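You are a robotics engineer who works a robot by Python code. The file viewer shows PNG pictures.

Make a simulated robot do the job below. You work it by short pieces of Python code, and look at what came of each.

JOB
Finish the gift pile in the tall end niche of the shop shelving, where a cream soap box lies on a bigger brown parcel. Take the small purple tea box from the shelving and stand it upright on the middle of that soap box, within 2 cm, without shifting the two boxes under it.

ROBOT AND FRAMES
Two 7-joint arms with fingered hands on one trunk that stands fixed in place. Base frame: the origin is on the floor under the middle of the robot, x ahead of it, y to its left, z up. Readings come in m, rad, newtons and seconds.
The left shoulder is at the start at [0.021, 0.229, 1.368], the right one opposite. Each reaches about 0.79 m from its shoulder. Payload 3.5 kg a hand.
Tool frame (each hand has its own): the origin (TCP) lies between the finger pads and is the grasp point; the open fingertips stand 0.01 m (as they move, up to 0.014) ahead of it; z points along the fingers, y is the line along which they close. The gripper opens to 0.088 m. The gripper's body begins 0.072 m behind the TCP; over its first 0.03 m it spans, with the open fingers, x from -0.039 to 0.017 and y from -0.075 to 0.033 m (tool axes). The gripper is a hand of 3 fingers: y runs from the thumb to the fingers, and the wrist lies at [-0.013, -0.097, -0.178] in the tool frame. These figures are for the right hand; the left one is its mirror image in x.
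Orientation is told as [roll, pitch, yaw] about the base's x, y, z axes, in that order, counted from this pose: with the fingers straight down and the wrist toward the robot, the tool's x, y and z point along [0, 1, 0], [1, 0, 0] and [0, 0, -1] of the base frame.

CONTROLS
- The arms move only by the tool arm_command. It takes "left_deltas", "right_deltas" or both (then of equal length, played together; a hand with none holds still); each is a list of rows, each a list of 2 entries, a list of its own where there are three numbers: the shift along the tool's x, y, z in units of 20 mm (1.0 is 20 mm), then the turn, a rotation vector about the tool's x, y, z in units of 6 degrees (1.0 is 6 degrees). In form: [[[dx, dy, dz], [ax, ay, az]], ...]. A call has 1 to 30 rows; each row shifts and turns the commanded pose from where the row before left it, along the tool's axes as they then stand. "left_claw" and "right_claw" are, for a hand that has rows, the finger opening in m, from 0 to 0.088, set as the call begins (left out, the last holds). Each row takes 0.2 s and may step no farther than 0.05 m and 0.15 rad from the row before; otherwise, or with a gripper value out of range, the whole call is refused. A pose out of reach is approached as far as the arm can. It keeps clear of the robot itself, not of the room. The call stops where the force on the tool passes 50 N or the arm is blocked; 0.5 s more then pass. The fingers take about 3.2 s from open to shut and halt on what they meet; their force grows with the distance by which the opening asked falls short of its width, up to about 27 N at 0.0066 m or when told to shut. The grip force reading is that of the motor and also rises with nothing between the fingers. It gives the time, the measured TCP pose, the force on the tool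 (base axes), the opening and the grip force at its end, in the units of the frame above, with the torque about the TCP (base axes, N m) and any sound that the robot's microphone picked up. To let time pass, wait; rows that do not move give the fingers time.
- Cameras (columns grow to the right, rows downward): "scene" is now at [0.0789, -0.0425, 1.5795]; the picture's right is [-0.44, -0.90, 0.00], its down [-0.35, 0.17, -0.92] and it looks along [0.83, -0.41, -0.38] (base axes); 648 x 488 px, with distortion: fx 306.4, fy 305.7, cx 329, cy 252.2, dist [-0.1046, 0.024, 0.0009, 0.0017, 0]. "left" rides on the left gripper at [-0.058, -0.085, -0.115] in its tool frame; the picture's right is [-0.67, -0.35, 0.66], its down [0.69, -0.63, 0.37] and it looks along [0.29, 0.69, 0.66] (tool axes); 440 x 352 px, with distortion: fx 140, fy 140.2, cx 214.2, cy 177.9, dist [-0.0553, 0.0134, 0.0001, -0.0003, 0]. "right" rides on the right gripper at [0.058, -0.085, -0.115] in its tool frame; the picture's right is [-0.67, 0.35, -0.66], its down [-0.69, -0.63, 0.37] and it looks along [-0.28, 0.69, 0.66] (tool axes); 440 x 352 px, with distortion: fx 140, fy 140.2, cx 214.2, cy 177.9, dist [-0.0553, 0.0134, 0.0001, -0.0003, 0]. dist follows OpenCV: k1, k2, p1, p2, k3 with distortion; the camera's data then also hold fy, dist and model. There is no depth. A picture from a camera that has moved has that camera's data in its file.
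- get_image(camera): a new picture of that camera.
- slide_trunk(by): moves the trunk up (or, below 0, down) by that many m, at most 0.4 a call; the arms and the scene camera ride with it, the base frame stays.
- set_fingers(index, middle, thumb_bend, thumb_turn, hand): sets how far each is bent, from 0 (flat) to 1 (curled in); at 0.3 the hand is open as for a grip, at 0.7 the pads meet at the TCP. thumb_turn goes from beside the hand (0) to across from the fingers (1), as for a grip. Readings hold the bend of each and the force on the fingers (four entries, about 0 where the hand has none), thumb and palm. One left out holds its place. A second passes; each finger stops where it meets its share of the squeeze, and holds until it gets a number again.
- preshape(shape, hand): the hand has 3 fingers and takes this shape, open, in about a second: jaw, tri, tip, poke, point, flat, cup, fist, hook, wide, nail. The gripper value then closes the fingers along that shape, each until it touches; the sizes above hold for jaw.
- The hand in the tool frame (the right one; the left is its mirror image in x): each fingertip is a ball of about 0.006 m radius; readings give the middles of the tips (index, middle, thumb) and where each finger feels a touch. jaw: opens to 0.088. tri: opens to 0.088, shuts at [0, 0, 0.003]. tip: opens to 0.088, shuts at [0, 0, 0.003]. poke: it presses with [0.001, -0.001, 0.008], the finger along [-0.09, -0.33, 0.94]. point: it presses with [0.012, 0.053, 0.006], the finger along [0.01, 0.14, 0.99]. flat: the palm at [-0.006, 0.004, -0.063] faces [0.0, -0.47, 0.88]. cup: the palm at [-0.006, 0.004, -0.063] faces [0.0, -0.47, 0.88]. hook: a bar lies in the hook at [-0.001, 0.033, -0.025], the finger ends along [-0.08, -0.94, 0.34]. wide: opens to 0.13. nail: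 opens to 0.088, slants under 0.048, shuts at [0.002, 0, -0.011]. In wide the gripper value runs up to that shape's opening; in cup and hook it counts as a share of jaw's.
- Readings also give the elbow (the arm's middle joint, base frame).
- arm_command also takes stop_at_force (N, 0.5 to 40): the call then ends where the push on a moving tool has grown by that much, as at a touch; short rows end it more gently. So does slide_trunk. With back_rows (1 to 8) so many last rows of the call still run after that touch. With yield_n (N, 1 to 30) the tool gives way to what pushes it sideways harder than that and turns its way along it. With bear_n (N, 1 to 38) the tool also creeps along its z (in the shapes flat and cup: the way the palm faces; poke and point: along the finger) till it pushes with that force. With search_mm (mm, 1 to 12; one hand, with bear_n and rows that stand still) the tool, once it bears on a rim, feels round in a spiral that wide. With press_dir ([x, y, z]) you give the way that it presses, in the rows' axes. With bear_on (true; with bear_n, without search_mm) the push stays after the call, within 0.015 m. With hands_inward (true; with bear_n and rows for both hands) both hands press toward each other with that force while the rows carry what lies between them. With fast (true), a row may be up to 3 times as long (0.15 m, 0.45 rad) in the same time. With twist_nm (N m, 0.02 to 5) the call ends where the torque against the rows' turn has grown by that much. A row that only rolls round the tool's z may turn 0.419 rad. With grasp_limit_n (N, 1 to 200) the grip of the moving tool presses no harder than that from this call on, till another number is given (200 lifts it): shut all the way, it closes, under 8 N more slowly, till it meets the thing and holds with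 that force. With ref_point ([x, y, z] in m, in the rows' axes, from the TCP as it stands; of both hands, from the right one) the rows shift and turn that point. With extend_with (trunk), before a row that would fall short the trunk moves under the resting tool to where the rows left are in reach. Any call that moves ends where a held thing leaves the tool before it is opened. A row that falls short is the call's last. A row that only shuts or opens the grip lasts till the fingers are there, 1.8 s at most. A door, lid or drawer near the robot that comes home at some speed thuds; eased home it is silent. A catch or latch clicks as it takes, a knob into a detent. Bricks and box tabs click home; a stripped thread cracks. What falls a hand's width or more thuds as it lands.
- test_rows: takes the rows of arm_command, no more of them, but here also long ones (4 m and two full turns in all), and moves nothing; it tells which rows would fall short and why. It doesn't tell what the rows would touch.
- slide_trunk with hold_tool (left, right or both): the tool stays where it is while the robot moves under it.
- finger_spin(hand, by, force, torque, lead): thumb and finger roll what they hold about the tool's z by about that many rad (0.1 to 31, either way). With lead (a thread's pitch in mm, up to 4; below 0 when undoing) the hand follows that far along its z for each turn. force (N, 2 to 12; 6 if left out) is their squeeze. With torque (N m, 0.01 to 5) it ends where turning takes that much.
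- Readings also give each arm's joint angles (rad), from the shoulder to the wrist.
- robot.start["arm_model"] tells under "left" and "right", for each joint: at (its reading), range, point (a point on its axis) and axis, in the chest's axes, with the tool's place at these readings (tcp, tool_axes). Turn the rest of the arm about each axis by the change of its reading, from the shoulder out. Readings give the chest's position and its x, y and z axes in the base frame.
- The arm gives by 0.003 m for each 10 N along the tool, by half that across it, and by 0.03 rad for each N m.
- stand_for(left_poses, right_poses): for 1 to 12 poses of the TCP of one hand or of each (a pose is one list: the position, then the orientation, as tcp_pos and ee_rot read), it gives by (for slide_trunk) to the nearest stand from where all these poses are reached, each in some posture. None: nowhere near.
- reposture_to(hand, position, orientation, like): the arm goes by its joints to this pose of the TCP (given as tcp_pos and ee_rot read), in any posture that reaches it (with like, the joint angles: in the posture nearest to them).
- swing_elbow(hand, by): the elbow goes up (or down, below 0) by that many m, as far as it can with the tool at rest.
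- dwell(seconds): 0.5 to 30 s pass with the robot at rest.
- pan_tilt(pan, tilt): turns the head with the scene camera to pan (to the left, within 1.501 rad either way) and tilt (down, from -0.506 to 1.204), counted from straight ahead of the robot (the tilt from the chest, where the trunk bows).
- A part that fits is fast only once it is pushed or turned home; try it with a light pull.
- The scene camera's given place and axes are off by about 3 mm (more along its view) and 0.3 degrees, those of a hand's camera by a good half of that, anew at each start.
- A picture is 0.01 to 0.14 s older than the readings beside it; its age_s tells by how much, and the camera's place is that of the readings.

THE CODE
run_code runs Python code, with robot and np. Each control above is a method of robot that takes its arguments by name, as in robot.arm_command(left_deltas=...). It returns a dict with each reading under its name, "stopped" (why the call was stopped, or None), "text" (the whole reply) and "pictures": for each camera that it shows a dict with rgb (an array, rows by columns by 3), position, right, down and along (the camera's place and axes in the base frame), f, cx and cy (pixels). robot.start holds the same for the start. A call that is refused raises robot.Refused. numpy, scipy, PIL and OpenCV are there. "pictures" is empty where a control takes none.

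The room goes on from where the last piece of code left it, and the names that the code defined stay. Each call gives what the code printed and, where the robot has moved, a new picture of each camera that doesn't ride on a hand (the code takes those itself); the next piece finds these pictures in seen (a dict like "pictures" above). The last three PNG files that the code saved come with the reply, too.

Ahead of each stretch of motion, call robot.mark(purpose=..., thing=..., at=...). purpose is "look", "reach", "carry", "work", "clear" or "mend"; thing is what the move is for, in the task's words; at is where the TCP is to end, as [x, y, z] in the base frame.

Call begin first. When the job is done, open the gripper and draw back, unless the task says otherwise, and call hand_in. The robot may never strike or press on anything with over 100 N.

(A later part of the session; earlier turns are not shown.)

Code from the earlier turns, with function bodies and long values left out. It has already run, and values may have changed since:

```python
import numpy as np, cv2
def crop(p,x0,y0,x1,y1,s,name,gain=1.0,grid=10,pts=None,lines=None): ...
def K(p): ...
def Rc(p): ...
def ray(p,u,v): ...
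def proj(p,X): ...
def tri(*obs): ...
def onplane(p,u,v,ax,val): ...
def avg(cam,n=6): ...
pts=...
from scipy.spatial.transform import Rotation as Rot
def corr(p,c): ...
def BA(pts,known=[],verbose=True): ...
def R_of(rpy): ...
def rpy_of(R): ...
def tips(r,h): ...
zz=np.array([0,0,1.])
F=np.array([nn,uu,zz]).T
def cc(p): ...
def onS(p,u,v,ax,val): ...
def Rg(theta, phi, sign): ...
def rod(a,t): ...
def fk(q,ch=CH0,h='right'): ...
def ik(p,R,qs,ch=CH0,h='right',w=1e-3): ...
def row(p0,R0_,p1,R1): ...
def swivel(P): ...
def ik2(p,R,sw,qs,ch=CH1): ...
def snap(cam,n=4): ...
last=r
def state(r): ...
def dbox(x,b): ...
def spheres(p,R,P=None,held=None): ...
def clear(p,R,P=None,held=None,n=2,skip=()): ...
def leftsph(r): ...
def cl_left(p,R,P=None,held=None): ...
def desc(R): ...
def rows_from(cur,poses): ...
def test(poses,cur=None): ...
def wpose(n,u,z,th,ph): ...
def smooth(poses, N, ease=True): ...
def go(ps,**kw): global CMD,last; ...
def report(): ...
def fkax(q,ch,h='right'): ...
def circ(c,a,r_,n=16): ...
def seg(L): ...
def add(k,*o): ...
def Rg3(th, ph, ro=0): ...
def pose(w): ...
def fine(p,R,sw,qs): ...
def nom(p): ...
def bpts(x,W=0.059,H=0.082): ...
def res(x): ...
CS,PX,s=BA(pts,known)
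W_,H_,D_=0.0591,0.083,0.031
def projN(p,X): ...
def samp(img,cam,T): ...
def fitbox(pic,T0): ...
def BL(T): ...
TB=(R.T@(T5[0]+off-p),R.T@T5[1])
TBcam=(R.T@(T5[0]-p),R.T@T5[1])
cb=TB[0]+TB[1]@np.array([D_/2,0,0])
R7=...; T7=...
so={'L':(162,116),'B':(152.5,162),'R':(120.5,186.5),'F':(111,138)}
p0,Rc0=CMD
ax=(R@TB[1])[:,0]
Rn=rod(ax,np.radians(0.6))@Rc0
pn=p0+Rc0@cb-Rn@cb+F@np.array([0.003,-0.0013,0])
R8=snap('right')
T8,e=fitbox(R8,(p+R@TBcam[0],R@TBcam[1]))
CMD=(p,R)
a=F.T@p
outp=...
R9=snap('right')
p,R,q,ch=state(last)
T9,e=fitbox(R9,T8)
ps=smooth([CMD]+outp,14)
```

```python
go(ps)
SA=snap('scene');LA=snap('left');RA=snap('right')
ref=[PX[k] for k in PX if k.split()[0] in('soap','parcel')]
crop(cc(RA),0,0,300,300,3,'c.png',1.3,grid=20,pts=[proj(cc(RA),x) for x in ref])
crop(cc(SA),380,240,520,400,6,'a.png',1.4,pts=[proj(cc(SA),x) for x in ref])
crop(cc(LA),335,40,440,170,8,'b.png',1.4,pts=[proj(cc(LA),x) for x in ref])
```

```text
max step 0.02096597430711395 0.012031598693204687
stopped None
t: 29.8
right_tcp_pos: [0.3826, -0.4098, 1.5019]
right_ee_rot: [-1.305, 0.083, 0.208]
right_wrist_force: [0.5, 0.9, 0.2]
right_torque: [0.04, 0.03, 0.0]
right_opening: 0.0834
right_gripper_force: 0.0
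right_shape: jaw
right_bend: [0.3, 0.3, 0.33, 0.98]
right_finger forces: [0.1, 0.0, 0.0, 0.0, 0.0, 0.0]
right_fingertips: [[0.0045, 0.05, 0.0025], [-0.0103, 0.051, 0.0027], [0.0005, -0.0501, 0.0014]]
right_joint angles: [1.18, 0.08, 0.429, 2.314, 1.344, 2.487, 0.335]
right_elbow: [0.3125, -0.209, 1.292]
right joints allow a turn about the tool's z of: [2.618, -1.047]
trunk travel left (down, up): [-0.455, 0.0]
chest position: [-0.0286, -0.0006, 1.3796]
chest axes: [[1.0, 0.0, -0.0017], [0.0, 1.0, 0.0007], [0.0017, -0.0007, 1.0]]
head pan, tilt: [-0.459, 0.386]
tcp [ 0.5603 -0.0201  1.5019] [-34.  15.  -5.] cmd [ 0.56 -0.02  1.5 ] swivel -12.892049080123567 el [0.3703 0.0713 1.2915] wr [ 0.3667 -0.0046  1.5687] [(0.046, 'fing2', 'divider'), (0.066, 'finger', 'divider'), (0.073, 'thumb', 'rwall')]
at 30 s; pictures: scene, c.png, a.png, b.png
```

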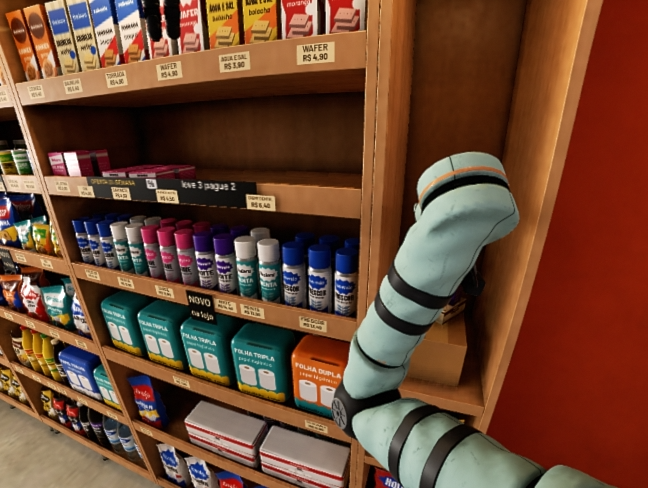

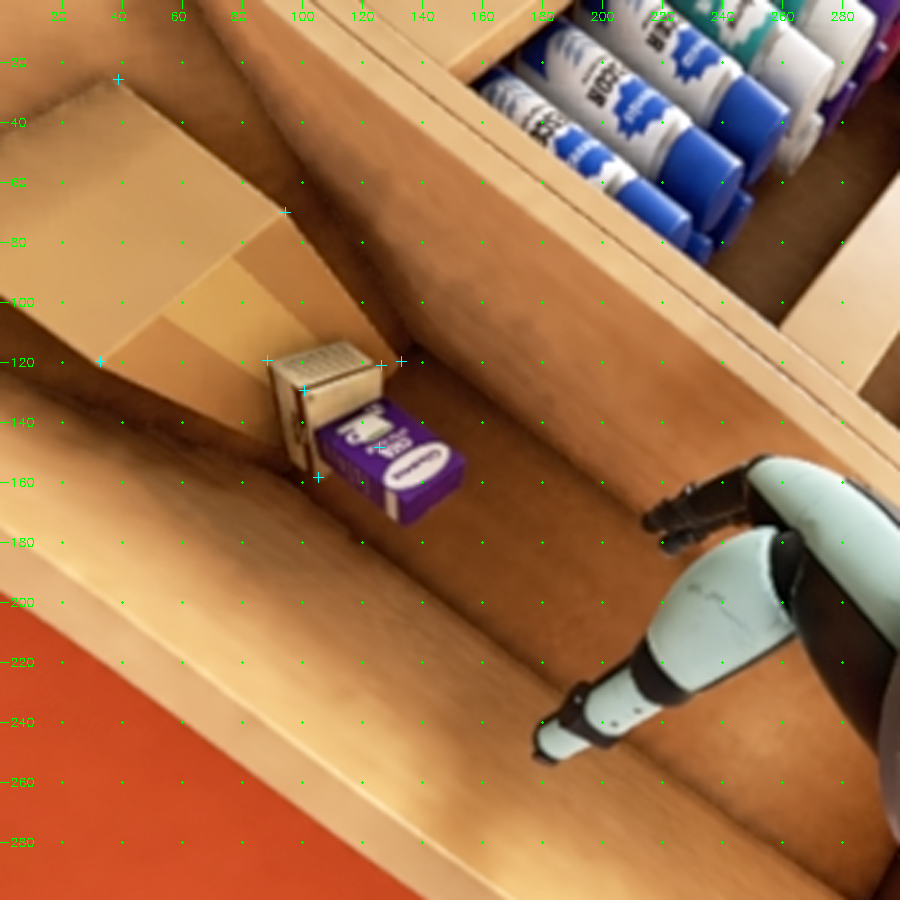

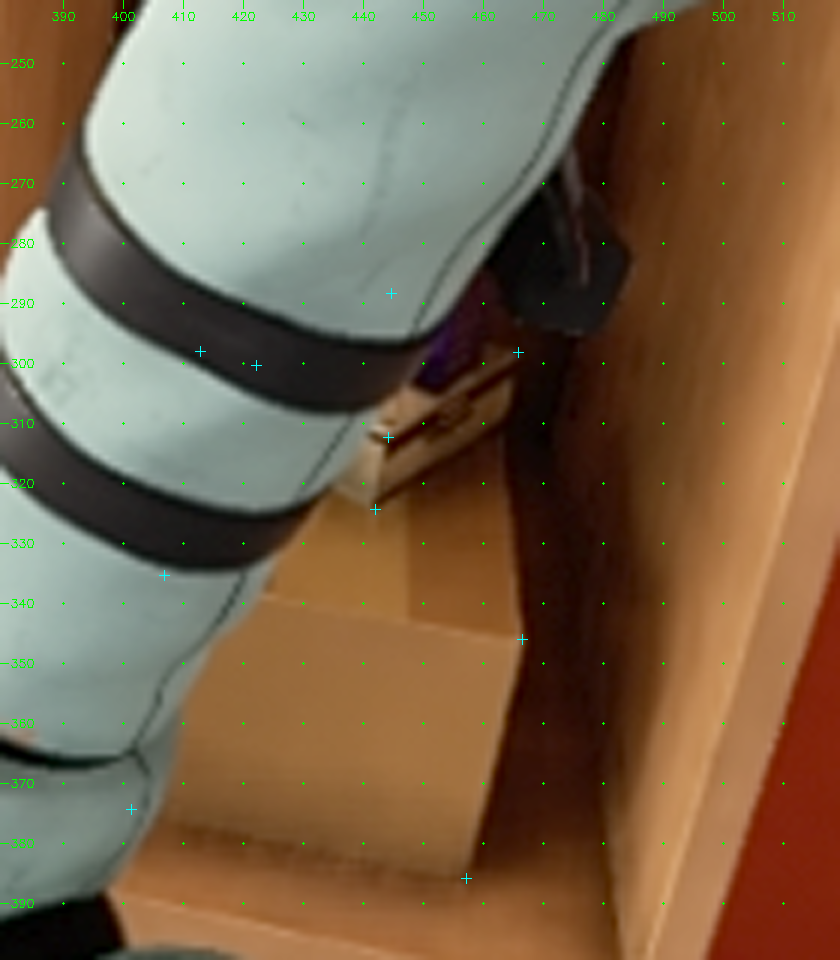

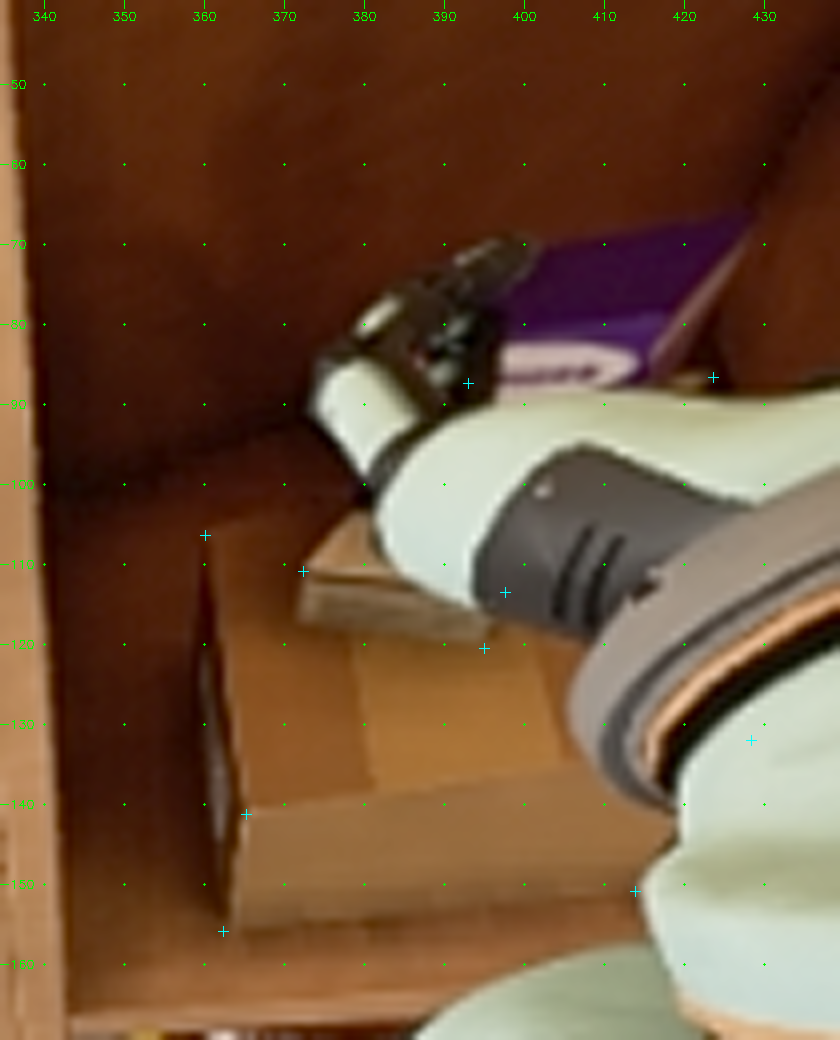

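Request:
hand_in()

```text
Handed in.
```

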